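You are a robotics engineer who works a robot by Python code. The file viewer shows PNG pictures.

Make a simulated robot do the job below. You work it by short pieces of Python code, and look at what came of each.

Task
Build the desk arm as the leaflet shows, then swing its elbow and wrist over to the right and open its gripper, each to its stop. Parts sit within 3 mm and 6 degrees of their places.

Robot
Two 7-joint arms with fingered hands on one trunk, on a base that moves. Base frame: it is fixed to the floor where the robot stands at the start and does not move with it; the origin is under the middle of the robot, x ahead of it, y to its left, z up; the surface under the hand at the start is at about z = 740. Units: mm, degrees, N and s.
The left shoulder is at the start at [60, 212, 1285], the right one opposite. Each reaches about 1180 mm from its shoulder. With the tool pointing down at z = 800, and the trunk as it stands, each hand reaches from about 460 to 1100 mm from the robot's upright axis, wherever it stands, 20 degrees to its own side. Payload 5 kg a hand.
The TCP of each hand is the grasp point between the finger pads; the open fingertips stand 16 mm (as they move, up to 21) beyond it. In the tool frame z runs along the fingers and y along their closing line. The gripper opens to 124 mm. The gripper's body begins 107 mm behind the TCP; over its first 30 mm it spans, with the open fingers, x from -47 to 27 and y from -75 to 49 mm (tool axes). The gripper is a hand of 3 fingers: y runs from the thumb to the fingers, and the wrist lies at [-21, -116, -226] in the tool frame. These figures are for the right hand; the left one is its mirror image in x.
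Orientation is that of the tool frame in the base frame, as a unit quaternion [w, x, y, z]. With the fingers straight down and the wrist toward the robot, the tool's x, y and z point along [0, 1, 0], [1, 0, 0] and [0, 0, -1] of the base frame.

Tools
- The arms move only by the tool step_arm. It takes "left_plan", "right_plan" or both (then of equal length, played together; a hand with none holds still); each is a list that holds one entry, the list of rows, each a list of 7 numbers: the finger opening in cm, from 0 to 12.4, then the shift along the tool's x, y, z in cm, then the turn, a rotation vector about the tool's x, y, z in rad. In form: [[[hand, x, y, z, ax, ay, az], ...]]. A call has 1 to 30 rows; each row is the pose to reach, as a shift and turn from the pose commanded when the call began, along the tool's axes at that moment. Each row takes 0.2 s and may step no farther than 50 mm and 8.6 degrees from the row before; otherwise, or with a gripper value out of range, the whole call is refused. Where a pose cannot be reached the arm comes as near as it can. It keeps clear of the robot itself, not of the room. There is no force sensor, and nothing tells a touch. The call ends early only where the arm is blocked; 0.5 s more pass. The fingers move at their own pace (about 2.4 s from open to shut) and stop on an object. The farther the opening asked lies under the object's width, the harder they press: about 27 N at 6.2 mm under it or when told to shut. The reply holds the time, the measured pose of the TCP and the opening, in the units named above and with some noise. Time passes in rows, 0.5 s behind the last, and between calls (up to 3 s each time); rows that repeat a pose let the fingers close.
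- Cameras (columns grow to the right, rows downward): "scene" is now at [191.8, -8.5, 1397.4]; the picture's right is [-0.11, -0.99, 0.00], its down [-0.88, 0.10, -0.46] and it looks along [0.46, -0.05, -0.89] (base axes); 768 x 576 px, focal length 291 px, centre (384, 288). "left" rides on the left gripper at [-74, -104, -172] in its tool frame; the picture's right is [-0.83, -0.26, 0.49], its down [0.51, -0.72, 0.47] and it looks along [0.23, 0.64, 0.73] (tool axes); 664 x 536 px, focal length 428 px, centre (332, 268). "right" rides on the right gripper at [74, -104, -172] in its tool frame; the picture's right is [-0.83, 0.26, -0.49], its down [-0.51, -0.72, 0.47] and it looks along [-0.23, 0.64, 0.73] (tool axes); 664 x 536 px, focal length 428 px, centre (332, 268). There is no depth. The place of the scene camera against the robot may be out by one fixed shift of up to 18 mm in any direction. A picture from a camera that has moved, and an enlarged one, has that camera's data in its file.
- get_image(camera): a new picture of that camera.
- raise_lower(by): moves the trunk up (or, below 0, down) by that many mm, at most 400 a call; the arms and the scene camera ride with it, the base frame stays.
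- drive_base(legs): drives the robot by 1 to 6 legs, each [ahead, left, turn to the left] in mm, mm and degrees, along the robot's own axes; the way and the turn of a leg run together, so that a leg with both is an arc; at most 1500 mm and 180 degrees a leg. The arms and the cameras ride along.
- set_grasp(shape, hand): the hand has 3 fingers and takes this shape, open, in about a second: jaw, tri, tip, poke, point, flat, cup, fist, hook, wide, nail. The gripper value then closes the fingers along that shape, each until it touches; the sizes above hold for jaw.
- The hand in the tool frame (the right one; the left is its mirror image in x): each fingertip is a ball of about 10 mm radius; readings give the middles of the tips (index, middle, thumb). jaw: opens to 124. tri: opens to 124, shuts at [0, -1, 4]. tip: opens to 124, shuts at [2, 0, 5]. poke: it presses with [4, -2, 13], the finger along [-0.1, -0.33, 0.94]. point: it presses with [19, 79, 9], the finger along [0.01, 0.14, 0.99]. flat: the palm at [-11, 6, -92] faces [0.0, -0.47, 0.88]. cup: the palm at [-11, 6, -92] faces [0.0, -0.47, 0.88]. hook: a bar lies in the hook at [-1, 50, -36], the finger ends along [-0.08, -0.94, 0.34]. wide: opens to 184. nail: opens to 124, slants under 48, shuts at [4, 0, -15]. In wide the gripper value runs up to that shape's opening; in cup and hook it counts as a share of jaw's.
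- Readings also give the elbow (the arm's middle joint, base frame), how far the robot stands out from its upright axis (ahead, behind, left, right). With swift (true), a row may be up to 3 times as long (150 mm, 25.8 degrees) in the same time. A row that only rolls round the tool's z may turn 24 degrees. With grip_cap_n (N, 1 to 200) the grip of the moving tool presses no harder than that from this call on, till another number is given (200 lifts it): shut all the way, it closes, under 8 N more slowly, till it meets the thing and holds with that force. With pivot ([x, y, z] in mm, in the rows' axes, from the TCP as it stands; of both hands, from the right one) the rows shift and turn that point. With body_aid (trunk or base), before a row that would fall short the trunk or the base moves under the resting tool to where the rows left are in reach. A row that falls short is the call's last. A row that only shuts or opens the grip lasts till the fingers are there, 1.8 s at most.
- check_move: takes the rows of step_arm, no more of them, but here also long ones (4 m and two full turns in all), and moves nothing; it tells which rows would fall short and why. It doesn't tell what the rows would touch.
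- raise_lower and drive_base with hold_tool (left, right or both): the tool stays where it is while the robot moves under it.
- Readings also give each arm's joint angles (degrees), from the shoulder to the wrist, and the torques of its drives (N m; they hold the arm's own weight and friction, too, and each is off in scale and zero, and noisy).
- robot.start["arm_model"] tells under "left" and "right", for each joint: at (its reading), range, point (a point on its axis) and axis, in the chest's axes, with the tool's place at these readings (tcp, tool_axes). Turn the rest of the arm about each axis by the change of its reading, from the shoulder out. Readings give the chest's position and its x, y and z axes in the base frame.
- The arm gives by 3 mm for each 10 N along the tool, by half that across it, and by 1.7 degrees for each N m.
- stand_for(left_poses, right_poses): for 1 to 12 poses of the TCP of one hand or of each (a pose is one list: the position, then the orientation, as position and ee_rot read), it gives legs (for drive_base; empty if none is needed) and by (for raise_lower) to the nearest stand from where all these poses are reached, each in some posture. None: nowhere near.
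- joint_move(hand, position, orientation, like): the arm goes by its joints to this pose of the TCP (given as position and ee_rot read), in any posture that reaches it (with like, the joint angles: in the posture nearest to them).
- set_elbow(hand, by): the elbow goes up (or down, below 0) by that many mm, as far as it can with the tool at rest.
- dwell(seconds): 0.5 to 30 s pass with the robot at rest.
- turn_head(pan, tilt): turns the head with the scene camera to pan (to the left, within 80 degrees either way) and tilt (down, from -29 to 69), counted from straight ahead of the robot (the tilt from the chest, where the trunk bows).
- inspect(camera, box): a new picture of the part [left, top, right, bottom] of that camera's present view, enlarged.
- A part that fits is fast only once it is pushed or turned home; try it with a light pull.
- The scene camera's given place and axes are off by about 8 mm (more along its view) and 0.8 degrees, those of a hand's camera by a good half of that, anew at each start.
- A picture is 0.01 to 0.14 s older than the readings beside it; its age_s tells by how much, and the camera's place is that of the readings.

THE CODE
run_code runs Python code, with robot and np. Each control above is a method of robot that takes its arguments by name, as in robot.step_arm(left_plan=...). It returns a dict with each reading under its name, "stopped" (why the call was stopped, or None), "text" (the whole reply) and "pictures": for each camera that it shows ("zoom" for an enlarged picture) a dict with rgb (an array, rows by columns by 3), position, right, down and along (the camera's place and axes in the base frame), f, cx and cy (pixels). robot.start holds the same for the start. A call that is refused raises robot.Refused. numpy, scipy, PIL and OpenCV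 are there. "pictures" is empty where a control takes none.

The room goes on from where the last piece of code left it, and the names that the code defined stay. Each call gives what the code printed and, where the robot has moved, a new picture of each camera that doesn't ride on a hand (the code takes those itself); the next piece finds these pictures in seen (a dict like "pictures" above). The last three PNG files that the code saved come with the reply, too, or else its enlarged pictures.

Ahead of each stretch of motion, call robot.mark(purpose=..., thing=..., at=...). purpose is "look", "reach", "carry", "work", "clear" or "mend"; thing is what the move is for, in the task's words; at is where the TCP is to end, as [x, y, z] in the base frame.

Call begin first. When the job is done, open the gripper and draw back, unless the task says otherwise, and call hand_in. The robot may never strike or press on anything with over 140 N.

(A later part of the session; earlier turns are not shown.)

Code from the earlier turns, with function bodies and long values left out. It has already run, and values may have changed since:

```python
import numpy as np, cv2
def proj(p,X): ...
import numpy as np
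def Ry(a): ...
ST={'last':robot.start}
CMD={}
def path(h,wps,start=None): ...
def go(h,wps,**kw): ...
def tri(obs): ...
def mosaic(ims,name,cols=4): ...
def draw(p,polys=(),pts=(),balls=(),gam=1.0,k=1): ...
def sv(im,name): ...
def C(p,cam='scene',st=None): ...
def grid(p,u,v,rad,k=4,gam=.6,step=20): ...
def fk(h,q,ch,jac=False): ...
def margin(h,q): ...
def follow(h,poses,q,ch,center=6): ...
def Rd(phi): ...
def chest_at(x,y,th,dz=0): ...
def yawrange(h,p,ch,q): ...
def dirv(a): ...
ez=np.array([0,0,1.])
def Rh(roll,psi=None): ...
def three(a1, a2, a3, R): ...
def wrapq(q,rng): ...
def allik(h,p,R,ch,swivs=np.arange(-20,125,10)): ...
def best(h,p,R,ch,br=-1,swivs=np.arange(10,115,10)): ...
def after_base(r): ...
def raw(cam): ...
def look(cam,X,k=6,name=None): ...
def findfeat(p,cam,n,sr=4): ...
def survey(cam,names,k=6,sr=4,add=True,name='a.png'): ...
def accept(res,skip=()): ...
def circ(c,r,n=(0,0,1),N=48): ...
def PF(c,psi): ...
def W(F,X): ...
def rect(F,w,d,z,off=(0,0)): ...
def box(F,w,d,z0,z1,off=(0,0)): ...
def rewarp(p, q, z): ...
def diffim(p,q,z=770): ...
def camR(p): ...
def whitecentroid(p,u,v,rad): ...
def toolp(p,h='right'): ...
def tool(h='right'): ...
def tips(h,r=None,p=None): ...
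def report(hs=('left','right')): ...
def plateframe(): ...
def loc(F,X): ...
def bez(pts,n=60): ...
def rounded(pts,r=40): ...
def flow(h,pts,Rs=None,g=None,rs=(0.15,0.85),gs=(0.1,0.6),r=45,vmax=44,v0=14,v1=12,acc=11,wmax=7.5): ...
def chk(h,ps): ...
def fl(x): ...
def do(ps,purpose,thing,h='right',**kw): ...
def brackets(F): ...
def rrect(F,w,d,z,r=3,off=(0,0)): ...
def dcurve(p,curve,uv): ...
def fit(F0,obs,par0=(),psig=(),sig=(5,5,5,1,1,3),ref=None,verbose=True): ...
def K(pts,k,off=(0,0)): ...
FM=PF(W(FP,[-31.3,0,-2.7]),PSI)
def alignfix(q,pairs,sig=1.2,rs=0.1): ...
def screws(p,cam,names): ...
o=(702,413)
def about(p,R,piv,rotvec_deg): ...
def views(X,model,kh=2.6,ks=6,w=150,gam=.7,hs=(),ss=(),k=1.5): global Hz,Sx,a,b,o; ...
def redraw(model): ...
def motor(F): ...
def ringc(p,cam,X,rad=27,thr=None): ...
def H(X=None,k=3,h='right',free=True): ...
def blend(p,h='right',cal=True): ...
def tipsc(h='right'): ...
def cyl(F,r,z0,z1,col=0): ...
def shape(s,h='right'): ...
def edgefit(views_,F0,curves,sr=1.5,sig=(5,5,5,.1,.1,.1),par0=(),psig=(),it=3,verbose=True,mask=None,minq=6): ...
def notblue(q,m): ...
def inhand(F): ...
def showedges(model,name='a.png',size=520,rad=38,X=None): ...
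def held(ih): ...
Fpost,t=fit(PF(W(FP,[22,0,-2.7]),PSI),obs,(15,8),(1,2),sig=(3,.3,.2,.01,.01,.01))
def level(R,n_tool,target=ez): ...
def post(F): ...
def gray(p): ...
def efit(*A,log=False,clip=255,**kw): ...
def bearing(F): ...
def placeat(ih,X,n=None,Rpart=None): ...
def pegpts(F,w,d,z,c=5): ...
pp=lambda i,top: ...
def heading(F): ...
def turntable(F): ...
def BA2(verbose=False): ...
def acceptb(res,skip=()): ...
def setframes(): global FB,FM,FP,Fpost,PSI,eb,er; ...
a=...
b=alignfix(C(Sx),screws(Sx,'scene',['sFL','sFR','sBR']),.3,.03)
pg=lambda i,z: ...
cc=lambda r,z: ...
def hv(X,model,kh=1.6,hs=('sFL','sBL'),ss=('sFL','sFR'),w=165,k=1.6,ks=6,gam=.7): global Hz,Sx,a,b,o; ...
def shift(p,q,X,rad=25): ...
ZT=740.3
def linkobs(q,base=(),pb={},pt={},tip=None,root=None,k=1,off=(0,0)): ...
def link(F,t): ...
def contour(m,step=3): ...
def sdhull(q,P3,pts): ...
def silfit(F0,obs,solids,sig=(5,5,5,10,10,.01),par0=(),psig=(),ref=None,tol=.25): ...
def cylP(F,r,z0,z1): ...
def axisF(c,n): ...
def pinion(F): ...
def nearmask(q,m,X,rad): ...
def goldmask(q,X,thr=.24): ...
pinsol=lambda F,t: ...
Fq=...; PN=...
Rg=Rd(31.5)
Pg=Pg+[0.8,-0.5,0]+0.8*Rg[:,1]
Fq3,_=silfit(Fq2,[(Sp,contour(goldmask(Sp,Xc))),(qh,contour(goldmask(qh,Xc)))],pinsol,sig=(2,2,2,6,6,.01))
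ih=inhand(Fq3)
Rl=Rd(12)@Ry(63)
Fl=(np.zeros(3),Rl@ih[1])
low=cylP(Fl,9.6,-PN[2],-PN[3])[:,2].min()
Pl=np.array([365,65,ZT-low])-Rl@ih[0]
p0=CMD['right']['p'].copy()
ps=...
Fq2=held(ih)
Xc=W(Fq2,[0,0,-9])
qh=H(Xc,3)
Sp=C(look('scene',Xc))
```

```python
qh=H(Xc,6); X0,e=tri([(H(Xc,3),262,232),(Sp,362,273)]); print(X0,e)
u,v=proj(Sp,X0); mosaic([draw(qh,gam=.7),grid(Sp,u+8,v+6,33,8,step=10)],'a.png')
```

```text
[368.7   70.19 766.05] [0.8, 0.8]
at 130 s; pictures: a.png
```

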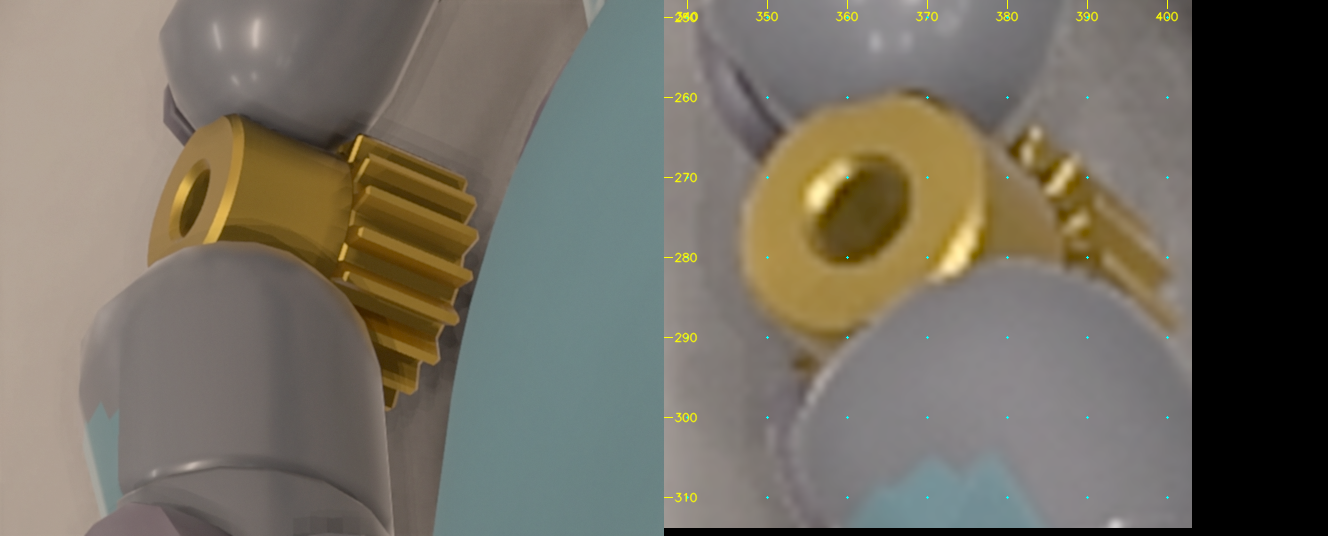

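```python
cz=lambda r,z:(lambda F,t:circ(W(F,[0,0,z]),r,F[1][:,2],64))
obs=[(qh,lambda F,t:F[0],[(189,200)]),(qh,cz(7.3,-.7),[(243,140),(235,205),(228,115),(148,250)]),(qh,cz(10,-PN[2]),[(466,180),(478,237),(472,278),(459,322),(440,361),(417,390)]),(qh,cz(10,-10.1),[(357,137),(360,187),(350,230),(340,276)]),
(Sp,lambda F,t:F[0],[(361.3,274)]),(Sp,cz(7.3,-.5),[(347,278),(366,259.3),(377.5,272),(357,289.3)]),(Sp,cz(10,-PN[2]),[(400.5,282),(401.5,289)])]
Fq3,_=fit((X0,Fq2[1]),obs,sig=(2,2,2,10,10,.01)); print('axis',Fq3[1][:,2],'tilt',np.degrees(np.arccos(Fq3[1][2,2])),'low',cylP(Fq3,9.6,-PN[2],-PN[3])[:,2].min()); ih=inhand(Fq3); print(ih[0],ih[1][:,2])
```

```text
pos [368.13  70.24 765.53] loc [158.15 -42.64  12.56] rot [ 27.43 -21.48 -86.37] par [] sd [0.39 0.31 0.24 1.06 2.81 0.01]
res mm [ 0.15 -0.33 -0.17  0.38 -0.32  0.55  0.19  0.77  0.94  1.11  1.16  1.   -0.65 -0.77 -0.82 -0.31  0.22  1.14  0.4   1.04  0.17 -1.34  0.09 -0.1 ]
axis [-0.18  0.49  0.85] tilt 31.52189499097571 low 744.5300651938808
[  8.69  -0.08 -11.24] [ 0.99 -0.07  0.07]
at 130 s; pictures: none, as the robot has not moved
```

```python
p0=CMD['right']['p'].copy(); back=-dirv(102)
do(path('right',[dict(p=p0-[0,0,4.6],v=2.3),dict(p=p0-[0,0,5.2]+back*3.5,n=2),dict(g=14,n=1),dict(g=19,n=1),dict(g=36,n=1)]),'mend','pinion'); print(ST['last']['right_fingertips'])
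Xc=[369,66,750]; qh=H(Xc,3); Sp=C(look('scene',Xc))
mosaic([draw(qh,gam=.7),draw(Sp,gam=.7,k=2)[300:836,450:1114]],'a.png')
```

```text
every row is in reach
right tcp [366.15  74.61 747.98] err [-1.52  1.85  0.5 ] (read [-0.08  1.24  0.91] ) aerr [-0.17 -0.39 -0.01] w 35.3 q [ 54.  53. -70.  99.  26.   1.  97.]
[[3.5, 27.5, -14.4], [-13.1, -3.9, -51.8], [2.9, -29.1, -15.6]]
at 133 s; pictures: scene, a.png
```

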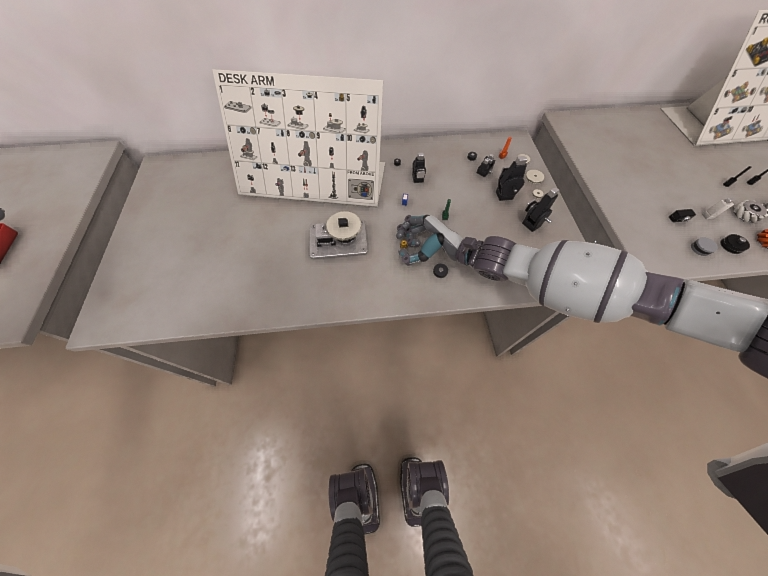

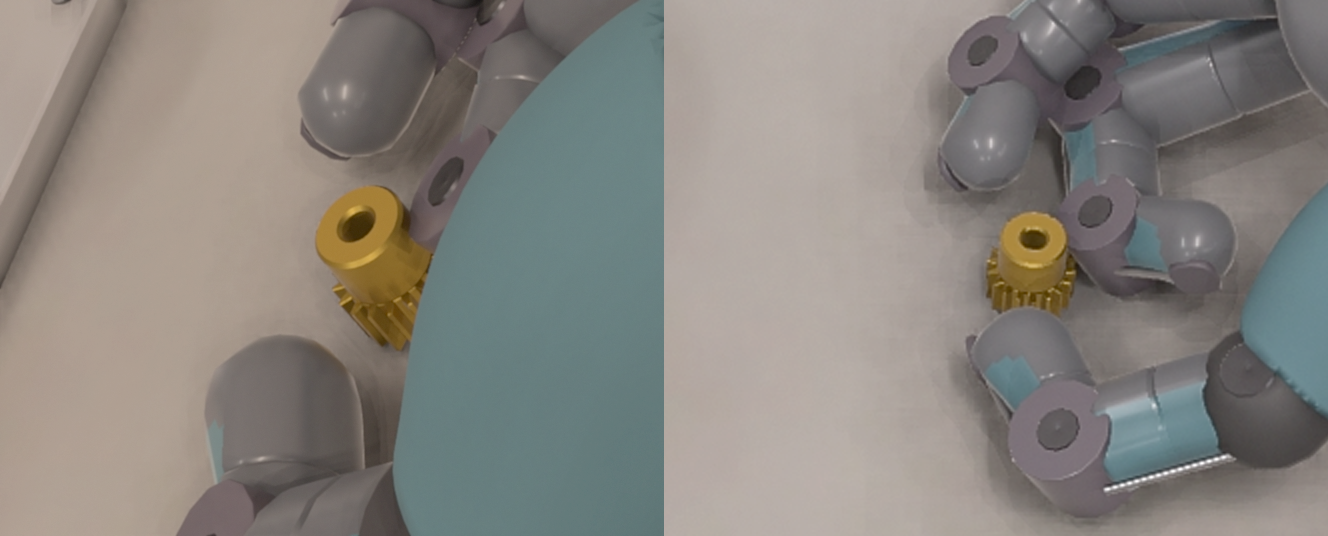

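```python
Xp,e=tri([(qh,356,225),(Sp,(1033-664+450)/2,(238+300)/2)]); print(Xp,e)
p0=CMD['right']['p'].copy(); Rg=Rd(75)
do(flow('right',[p0+back*6+[0,0,6],p0+back*10+[0,0,45],[Xp[0],Xp[1],830]],[Rg],rs=(25,0),r=15,vmax=25,v0=5,acc=8),'mend','pinion',grip_cap_n=200)
shape('tri'); go('right',[dict(p=[Xp[0],Xp[1],795],g=32,v=9)],quiet=True); go('right',[dict(n=1)]) if abs(ST['last']['right_gripper_width']-32)>4 else None; print(ST['last']['right_fingertips'],ST['last']['right_gripper_width'])
Fq=PF(Xp,0); qh=H(Xp,3); Sp=C(look('scene',Xp))
mosaic([draw(qh,pinion(Fq),balls=[(X,9) for X in tipsc()],gam=.7),draw(Sp,pinion(Fq),balls=[(X,9) for X in tipsc()],gam=.7,k=2)[200:736,450:1114]],'a.png')
```

```text
[372.89  55.45 759.73] [0.4, 0.4]
every row is in reach
right tcp [372.15  55.06 829.5 ] err [-0.74 -0.39 -0.5 ] (read [-0.79 -1.45 -0.4 ] ) aerr [ 0.06 -0.   -0.31] w 35.4 q [ 130.   36. -146.  109.   71.   -6.   22.]
115.6 [[11.8, 67.8, 5.1], [-12.6, 65.1, 5.6], [-0.7, -72.2, 2.3]] 138.4
right tcp [372.77  56.12 795.14] err [-0.11  0.67  0.14] (read [ 0.81  1.85 -0.4 ] ) aerr [ 0.04  0.01 -0.29] w 32.2 q [ 122.   40. -138.  106.   72.  -11.   16.]
[[11.4, 21.1, 4.9], [-12.9, 21.7, 2.0], [-0.1, -21.6, 1.2]] 32.2
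at 140 s; pictures: scene, a.png
```

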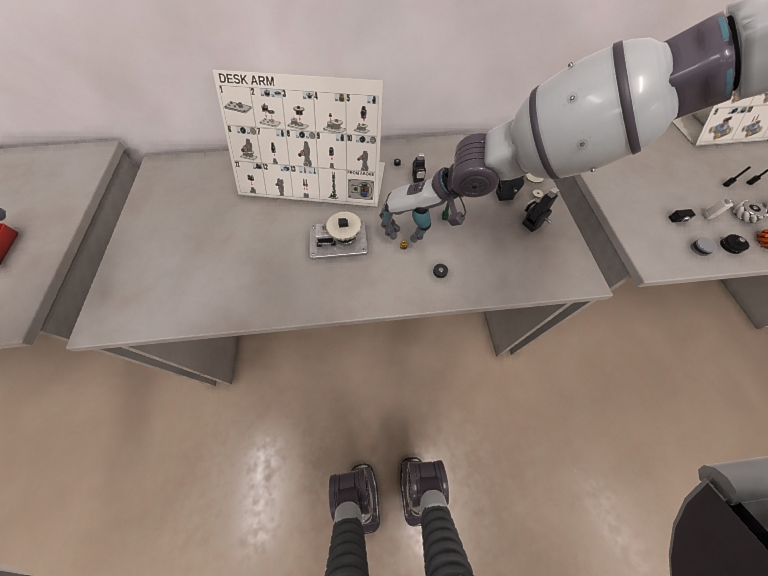

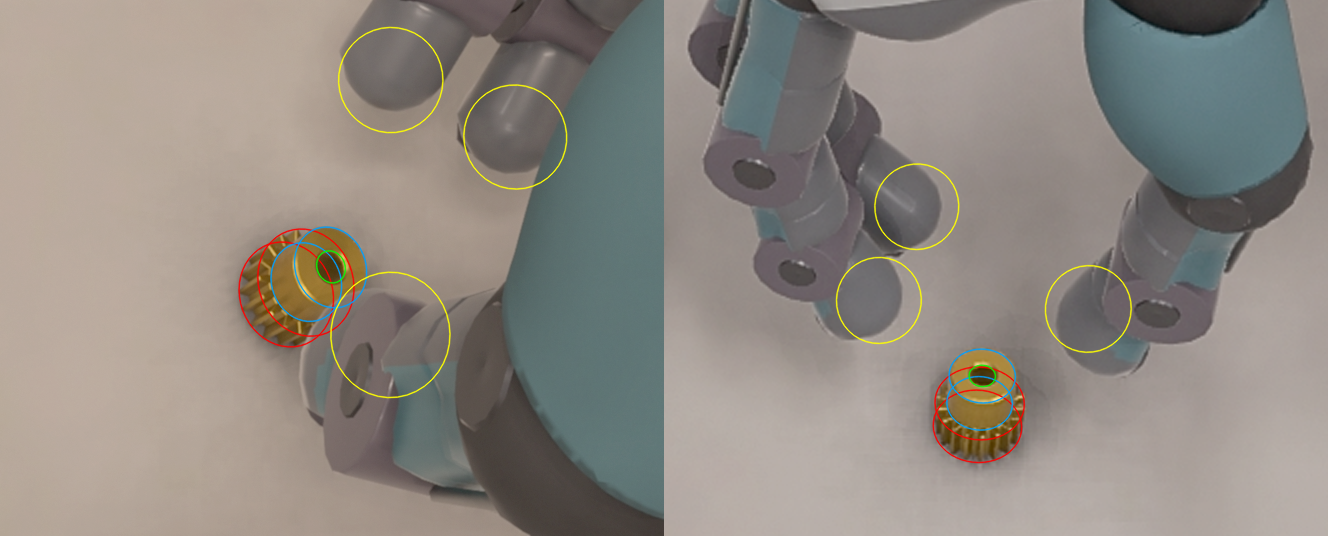

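```python
import inspect as _i
r=raw('right')
print(ST['last'].keys())
print(ST['last']['right_fingertips'], ST['last']['right_gripper_width'])
Fp=(Xp.copy(),np.eye(3))
hv(Xp+[0,0,10],pinion(Fp),kh=2.2,hs=(),ss=())
```

```text
dict_keys(['stopped', 'text', 'clock', 'left_position', 'left_ee_rot', 'left_gripper_width', 'left_shape', 'left_fingertips', 'left_joint angles', 'left_joint torques', 'left_elbow', 'right_position', 'right_ee_rot', 'right_gripper_width', 'right_shape', 'right_fingertips', 'right_joint angles', 'right_joint torques', 'right_elbow', "right joints allow a turn about the tool's z of", 'trunk travel left (down, up)', 'robot x, y, heading', 'stands out', 'chest position', 'chest axes', 'head pan, tilt', 'pictures'])
[[11.4, 21.1, 4.9], [-12.9, 21.7, 2.0], [-0.1, -21.6, 1.2]] 32.2
at 140 s; pictures: a.png, b.png
```

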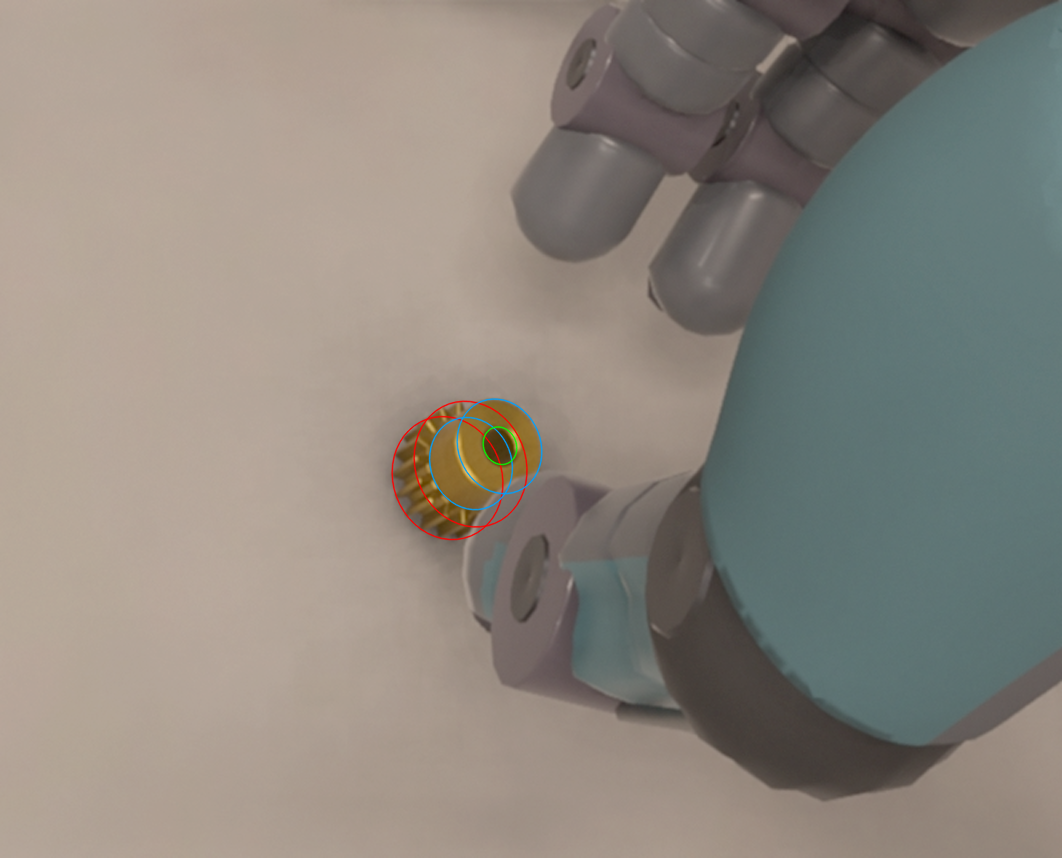

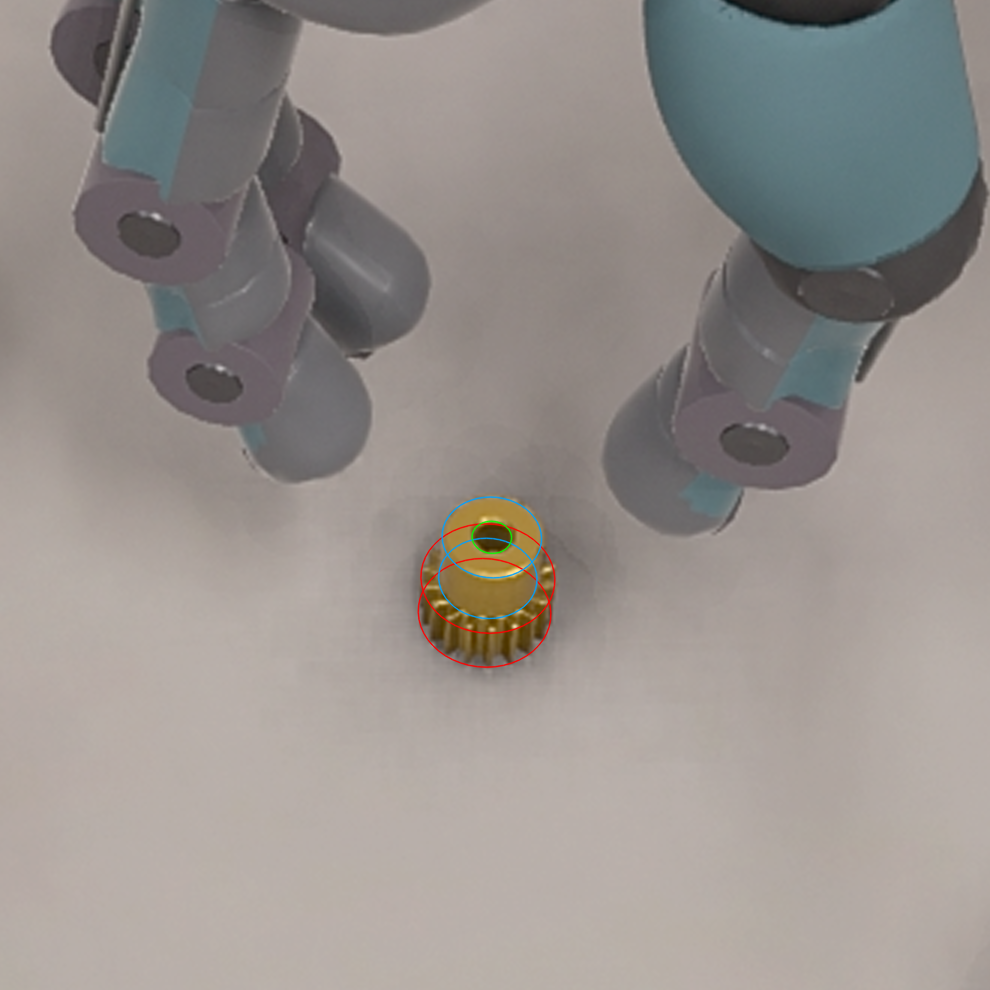

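```python
T=tipsc()
bl=[(T[0],8.7),(T[1],8.7),(T[2],11.3)]
sv(draw(a,pinion(Fp),balls=bl,gam=.7,k=1.6),'a.png'); sv(draw(b,pinion(Fp),balls=bl,gam=.7,k=3)[o[1]:o[1]+990,o[0]:o[0]+990],'b.png')
print(T)
print(ST['last']['text'])
```

```text
[[367.34  78.78 790.1 ]
 [390.96  73.07 793.  ]
 [367.39  34.56 793.8 ]]
clock: 140.5
left_position: [41.4, 598.4, 1089.2]
left_ee_rot: [0.0, 0.621, 0.784, 0.0]
left_gripper_width: 123.4
left_shape: jaw
left_fingertips: [[-8.8, 70.3, 3.6], [16.4, 72.5, 5.2], [-0.1, -71.9, 1.9]]
left_joint angles: [11.3, 50.8, 44.7, 135.9, 65.1, -100.4, 14.6]
left_joint torques: [11.52, 27.96, 12.97, 2.07, -0.18, 1.02, 0.12]
left_elbow: [-392.6, 598.5, 1004.0]
right_position: [373.7, 57.3, 794.6]
right_ee_rot: [-0.001, 0.132, 0.991, 0.002]
right_gripper_width: 32.2
right_shape: tri
right_fingertips: [[11.4, 21.1, 4.9], [-12.9, 21.7, 2.0], [-0.1, -21.6, 1.2]]
right_joint angles: [122.0, 39.6, -138.0, 106.2, 71.5, -10.8, 16.3]
right_joint torques: [37.34, -1.75, 15.28, -0.39, 0.13, 1.29, 0.06]
right_elbow: [264.4, -371.7, 1322.0]
right joints allow a turn about the tool's z of: [160.0, 0.0]
trunk travel left (down, up): [-475.0, 88.0]
robot x, y, heading: [-278.5, 8.0, 13.3]
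stands out: [701.0, 260.0, 686.0, 594.0]
chest position: [-239.2, 19.9, 1292.0]
chest axes: [[0.8967, 0.2124, -0.3883], [-0.2305, 0.9731, 0.0], [0.3778, 0.0895, 0.9216]]
head pan, tilt: [-6.4, 62.7]
at 140 s; pictures: a.png, b.png
```

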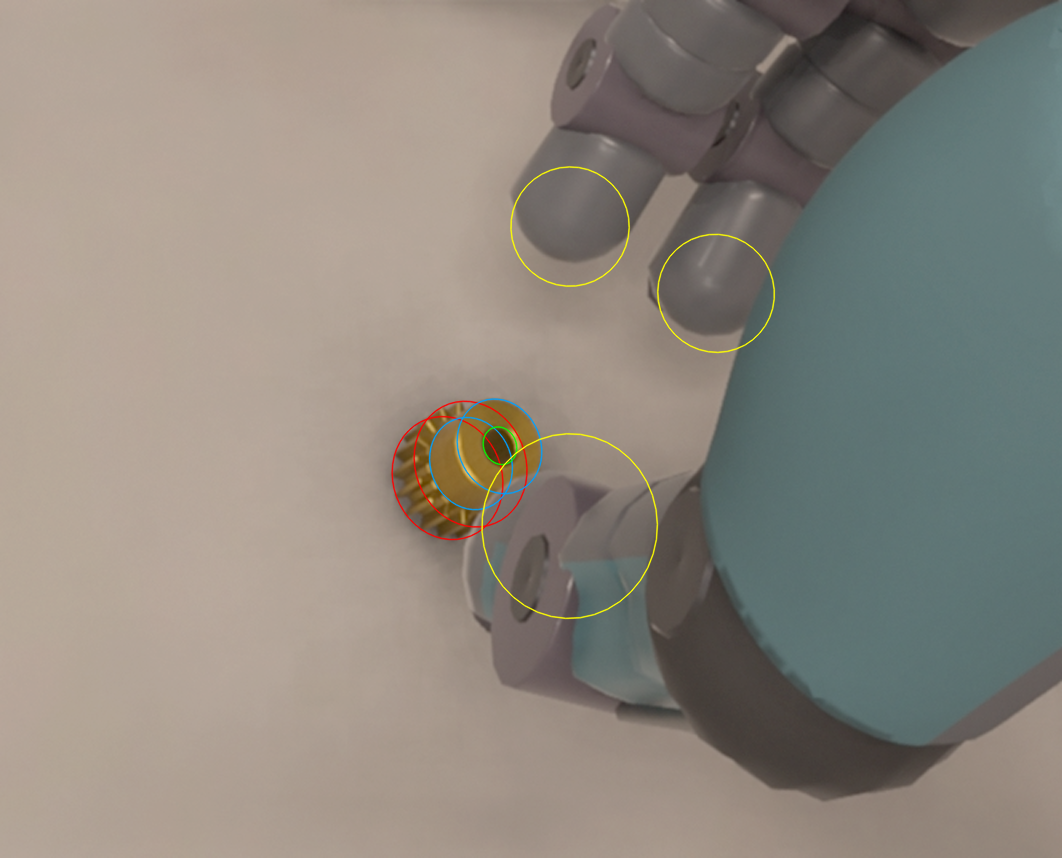

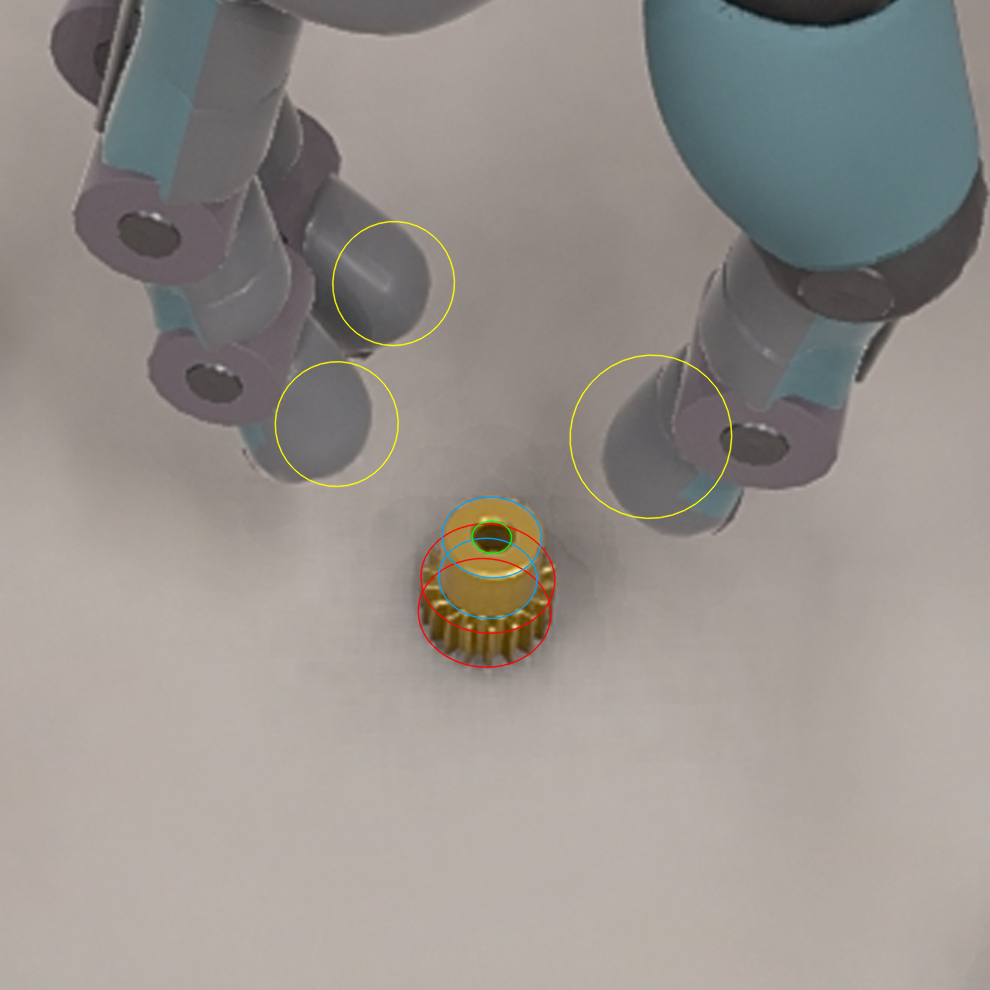

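```python
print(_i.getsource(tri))
obsT={'index':((574,201),(309,419)),'middle':((710,275),(368,286)),'thumb':((553,565),(681,458))}
c=CMD['right']
for n,(ua,ub) in obsT.items():
    X=tri([(a,np.array(ua)/1.6),(b,(np.array(ub)+o)/3)])
    X=X[0] if isinstance(X,tuple) else X
    print(n,X,c['R'].T@(X-c['p']))
```

```text
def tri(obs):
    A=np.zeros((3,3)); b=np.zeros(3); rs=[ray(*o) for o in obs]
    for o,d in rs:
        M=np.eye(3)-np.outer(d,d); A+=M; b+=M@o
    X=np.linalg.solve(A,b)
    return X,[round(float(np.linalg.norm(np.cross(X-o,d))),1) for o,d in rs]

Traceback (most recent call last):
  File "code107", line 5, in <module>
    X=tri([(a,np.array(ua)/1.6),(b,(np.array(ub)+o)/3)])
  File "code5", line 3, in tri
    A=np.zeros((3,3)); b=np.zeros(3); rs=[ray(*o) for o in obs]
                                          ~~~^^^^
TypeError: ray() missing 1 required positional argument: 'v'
at 140 s; pictures: none, as the robot has not moved
```

```python
for n,(ua,ub) in obsT.items():
    X,e=tri([(a,*(np.array(ua)/1.6)),(b,*((np.array(ub)+o)/3))])
    print(n,X,e,c['R'].T@(X-c['p']))
```

```text
index [367.49  82.77 790.58] [0.1, 0.1] [12.29 24.99  4.42]
middle [391.16  76.7  791.46] [0.2, 0.2] [-12.16  25.25   3.54]
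thumb [366.87  30.02 790.52] [0.1, 0.1] [ -0.77 -26.12   4.48]
at 140 s; pictures: none, as the robot has not moved
```

```python
Rg=CMD['right']['R']
pg=np.array([Xp[0],Xp[1],760.2])-3.0*Rg[:,1]
ps=path('right',[dict(p=pg+[0,0,14],g=26,v=12),dict(p=pg,g=26,v=7)])
do(ps,'reach','pinion')
Fp=(Xp.copy(),np.eye(3))
hv(Xp,pinion(Fp),kh=2.2,hs=(),ss=())
print(ST['last']['right_fingertips'])
```

```text
every row is in reach
right tcp [371.95  53.62 760.94] err [-0.16  1.06  0.74] (read [-1.91  0.54  1.3 ] ) aerr [ 0.12  0.07 -0.19] w 28.1 q [ 114.   42. -131.  104.   71.  -14.   11.]
[[12.0, 22.7, 4.0], [-11.8, 23.1, 4.0], [0.4, -23.8, 3.1]]
at 142 s; pictures: scene, a.png, b.png
```

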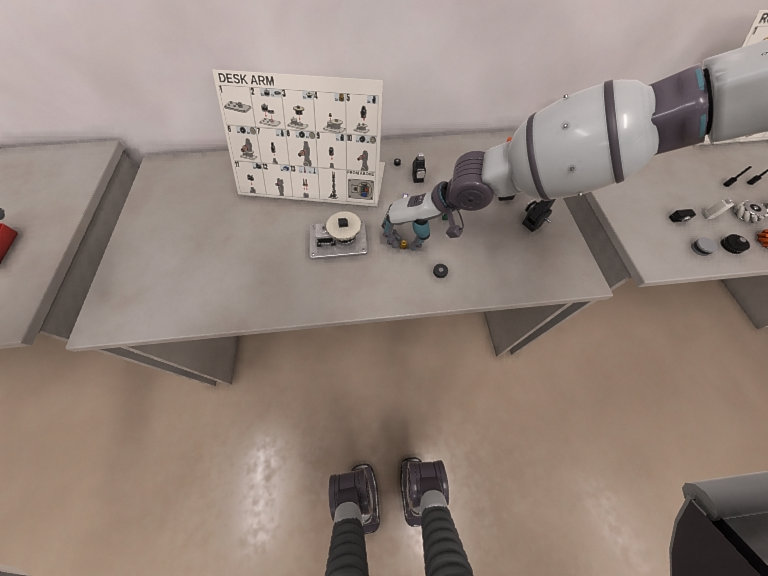

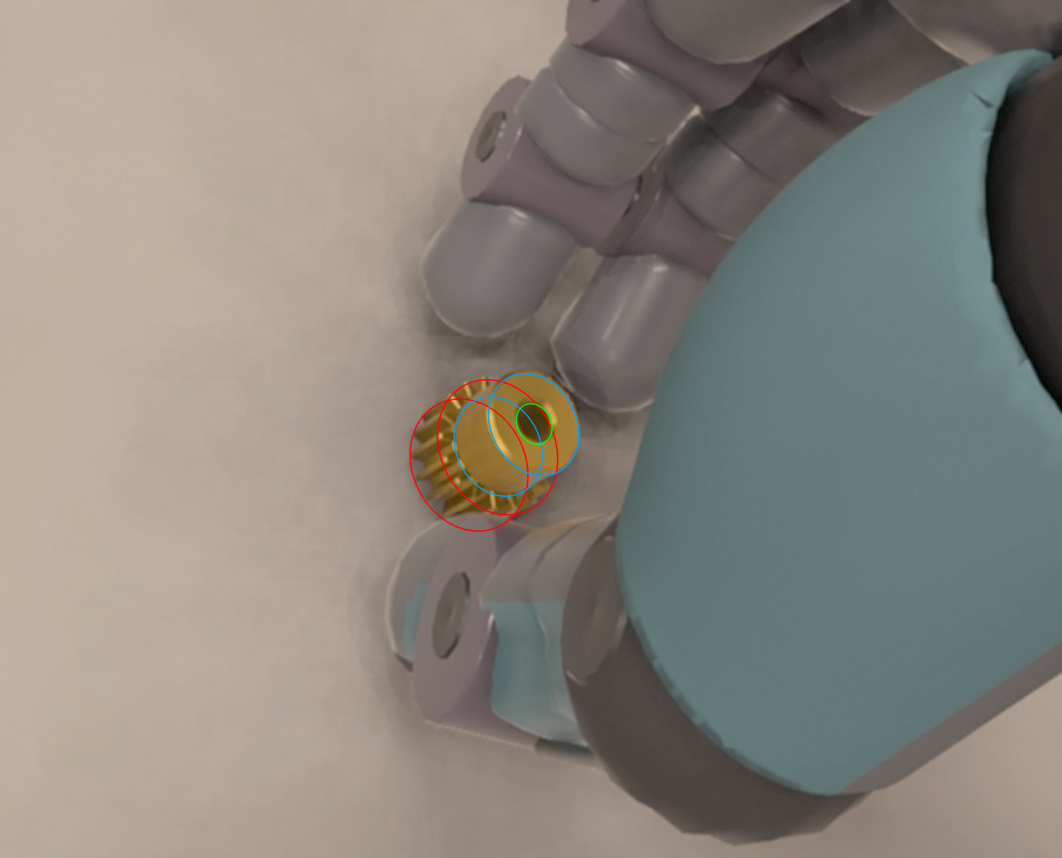

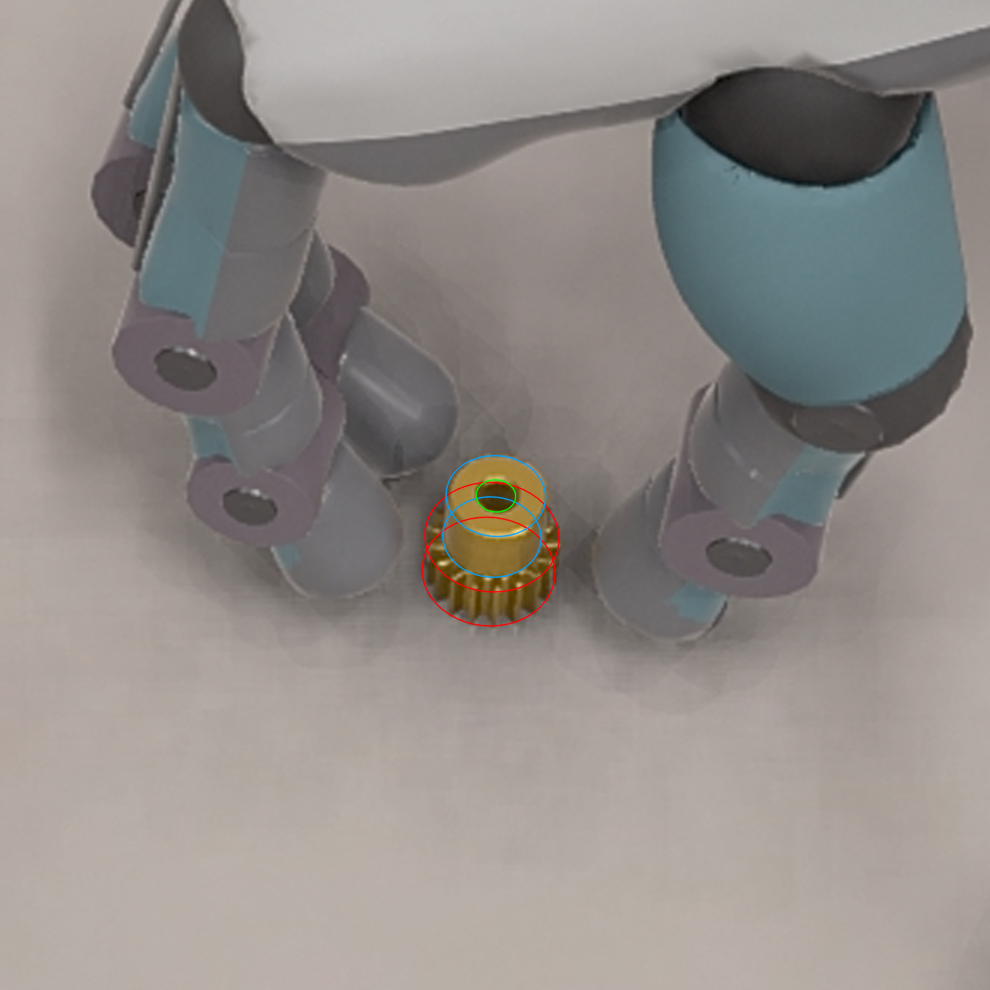

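```python
robot.mark(purpose='reach',thing='pinion',at=fl(CMD['right']['p']))
go('right',[dict(g=0,n=5)],grip_cap_n=6)
hv(Xp,pinion(Fp),kh=2.2,hs=(),ss=())
print(ST['last']['right_fingertips'])
```

```text
right tcp [371.95  53.61 761.  ] err [-0.16  1.06  0.8 ] (read [-1.91  0.54  1.5 ] ) aerr [ 0.16  0.02 -0.21] w 5.8 q [ 114.   42. -131.  104.   71.  -14.   12.]
[[12.0, 11.8, 4.8], [-12.8, 11.2, 4.9], [1.0, -14.8, 3.6]]
at 144 s; pictures: scene, a.png, b.png
```

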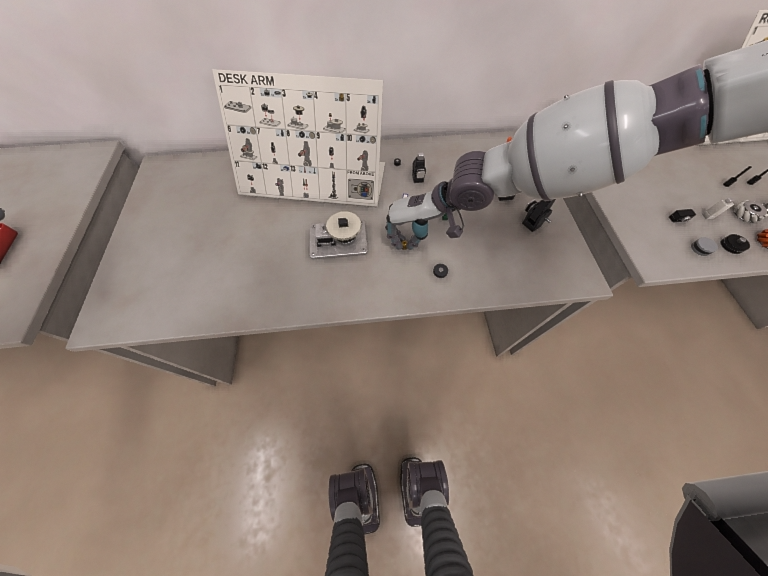

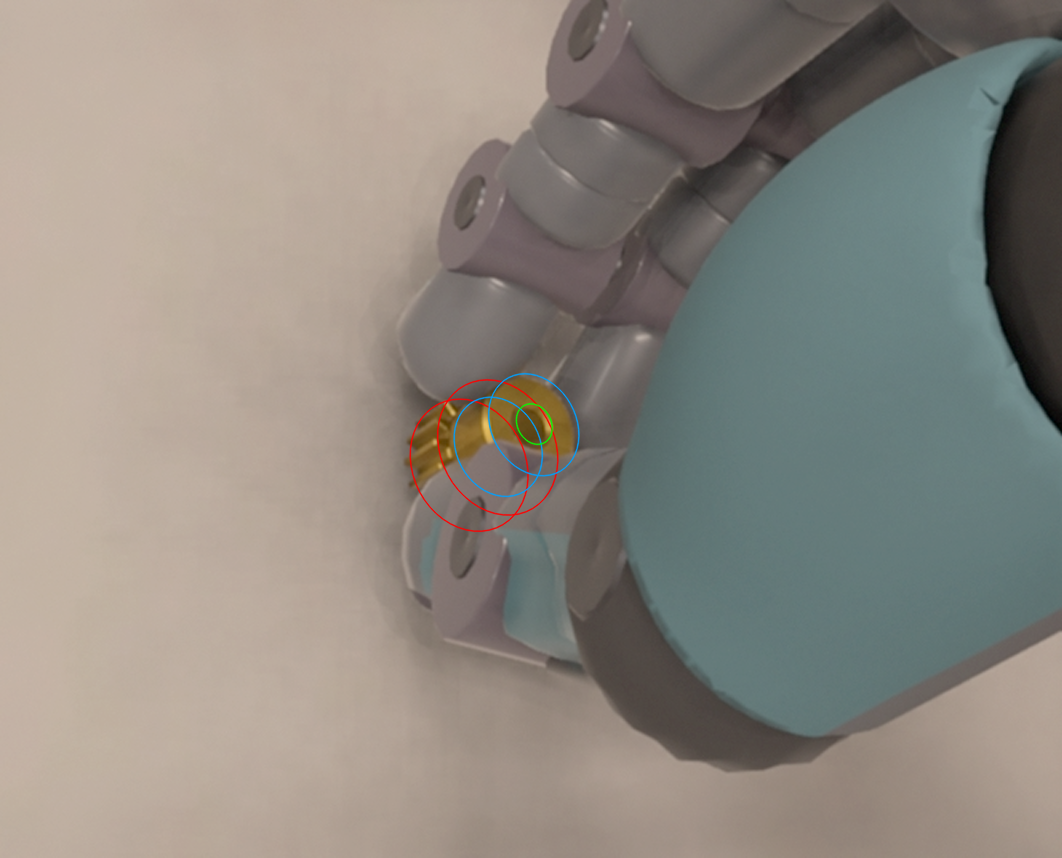

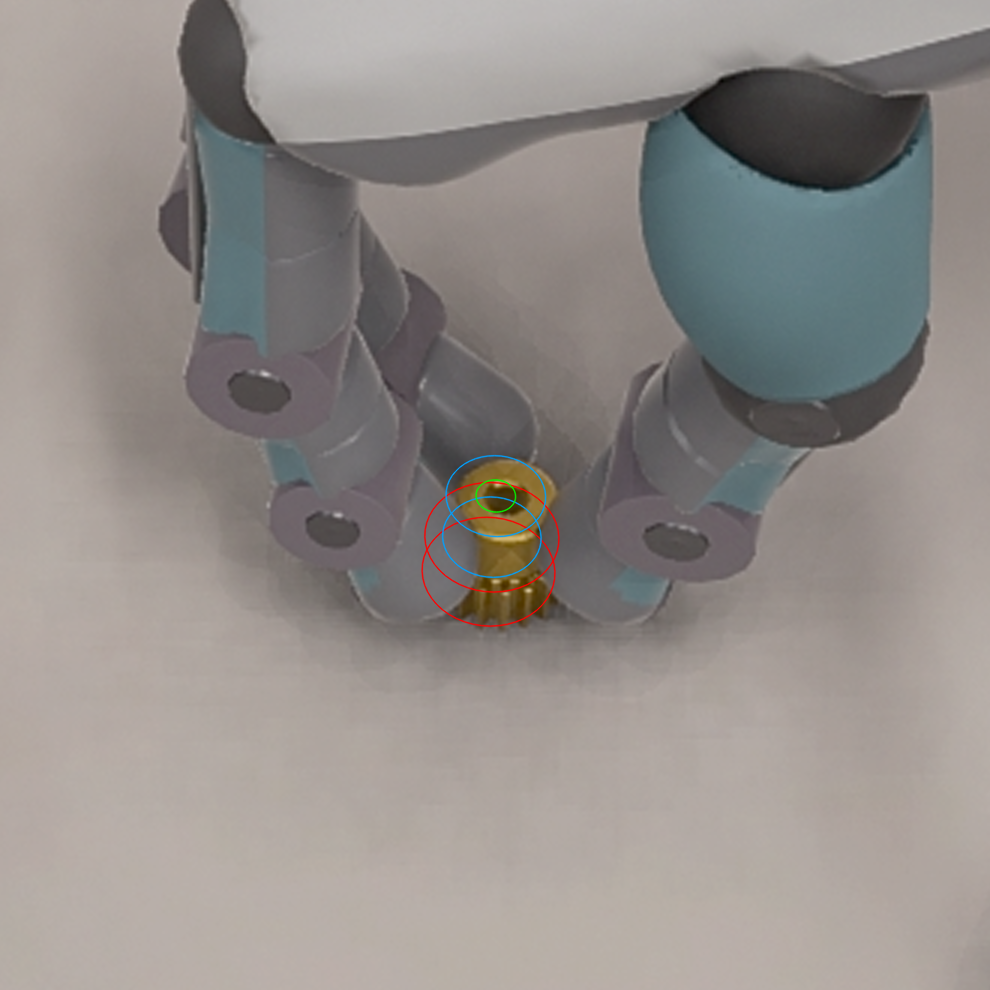

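```python
c=CMD['right']
Fp=(Xp-1.0*c['R'][:,1],np.eye(3)); ih=inhand(Fp); print(ih[0])
zpl=FM[0][2]; print(FM[0],Fpost[0])
SH=np.array([FM[0][0],FM[0][1],Fpost[0][2]+55])   # shaft top
R1=Rd(102)
p1=SH+[0,0,18.8+7]-R1@ih[0]; print(p1)
ps=flow('right',[c['p']+[0,0,98],np.r_[p1[:2],858],p1],Rs=[R1],r=45,v0=7,v1=8,vmax=40,acc=8)
do(ps,'carry','pinion')
Fh=held(ih)
hv(Fh[0]-[0,0,15],pinion(Fh)+[(circ(SH,2.5,ez),3)],kh=2.2)
print(ST['last']['right_fingertips'])
```

```text
[0.   2.   0.47]
[368.12 264.43 750.37] [379.81 212.53 750.37]
[368.54 262.48 831.64]
every row is in reach
right tcp [368.96 264.34 830.64] err [ 0.42  1.87 -1.01] (read [ 1.06  0.32 -1.54] ) aerr [ 0.28 -0.08 -0.22] w 4.4 q [ 107.   24. -110.   88.  109.  -35.  -39.]
miss sBL
cam shift [ 0.07 -0.49 -0.25 -0.06 -0.01 -0.  ] res [-0.01  0.01]
cam shift [ 0.04 -0.12 -0.01 -0.01 -0.   -0.01] res [ 0.02 -0.02  0.01  0.02]
[[13.2, 10.6, 4.8], [-11.8, 10.6, 5.0], [0.2, -14.7, 2.9]]
at 147 s; pictures: scene, a.png, b.png
```

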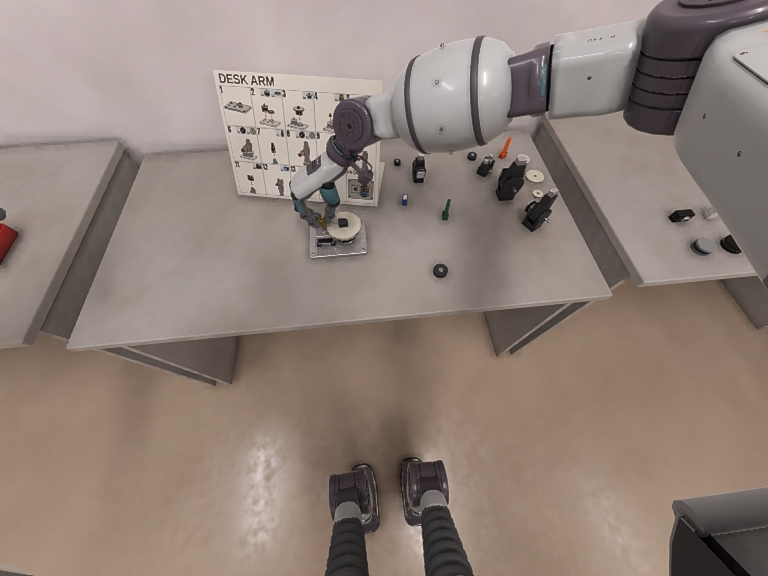

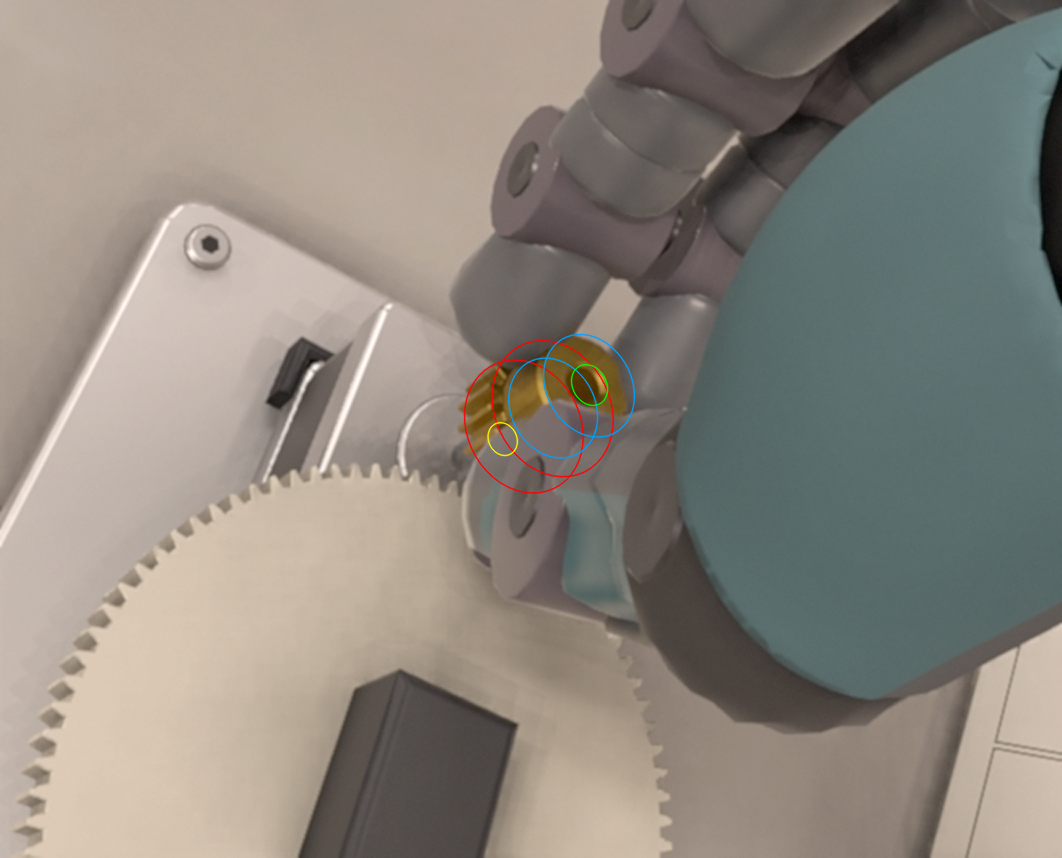

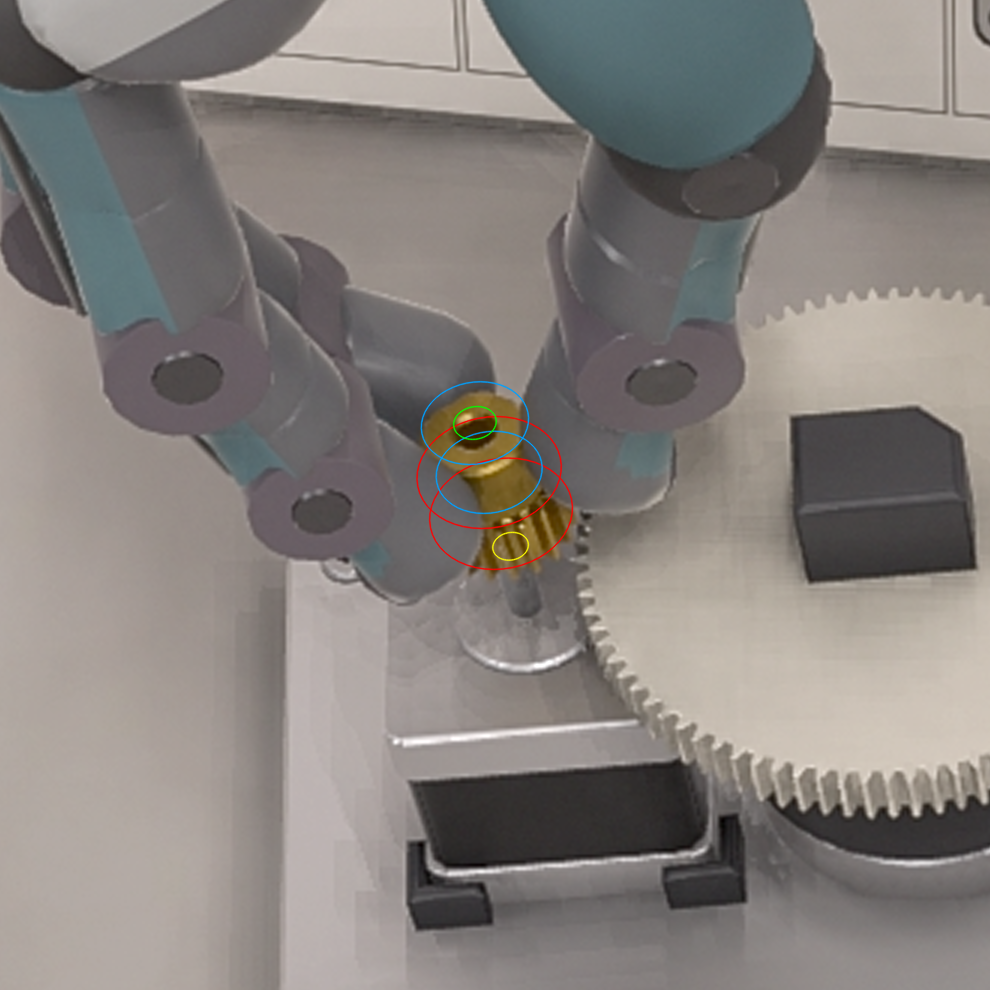

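```python
def big(p,X,rad,k,model=(),gam=.7,g=True):
    """magnified crop round X; returns image and the map from crop px to picture px"""
    u,v=proj(p,np.array(X,float)); u0,v0=int(u-rad),int(v-rad)
    q=dict(p); Mx=np.array([[k,0,-u0*k+(k-1)/2],[0,k,-v0*k+(k-1)/2]],float)
    q['rgb']=cv2.warpAffine(p['rgb'],Mx,(int(2*rad*k),int(2*rad*k)),flags=cv2.INTER_CUBIC); q['f']=p['f']*k; q['cx']=(p['cx']-u0)*k; q['cy']=(p['cy']-v0)*k
    return q
A=big(a,Fh[0]-[0,0,14],100,5); B=big(b,Fh[0]-[0,0,18],62,8)
sv(draw(A,[],gam=.6),'a.png'); sv(draw(B,[],gam=.6),'b.png')
```

```text
at 147 s; pictures: a.png, b.png
```

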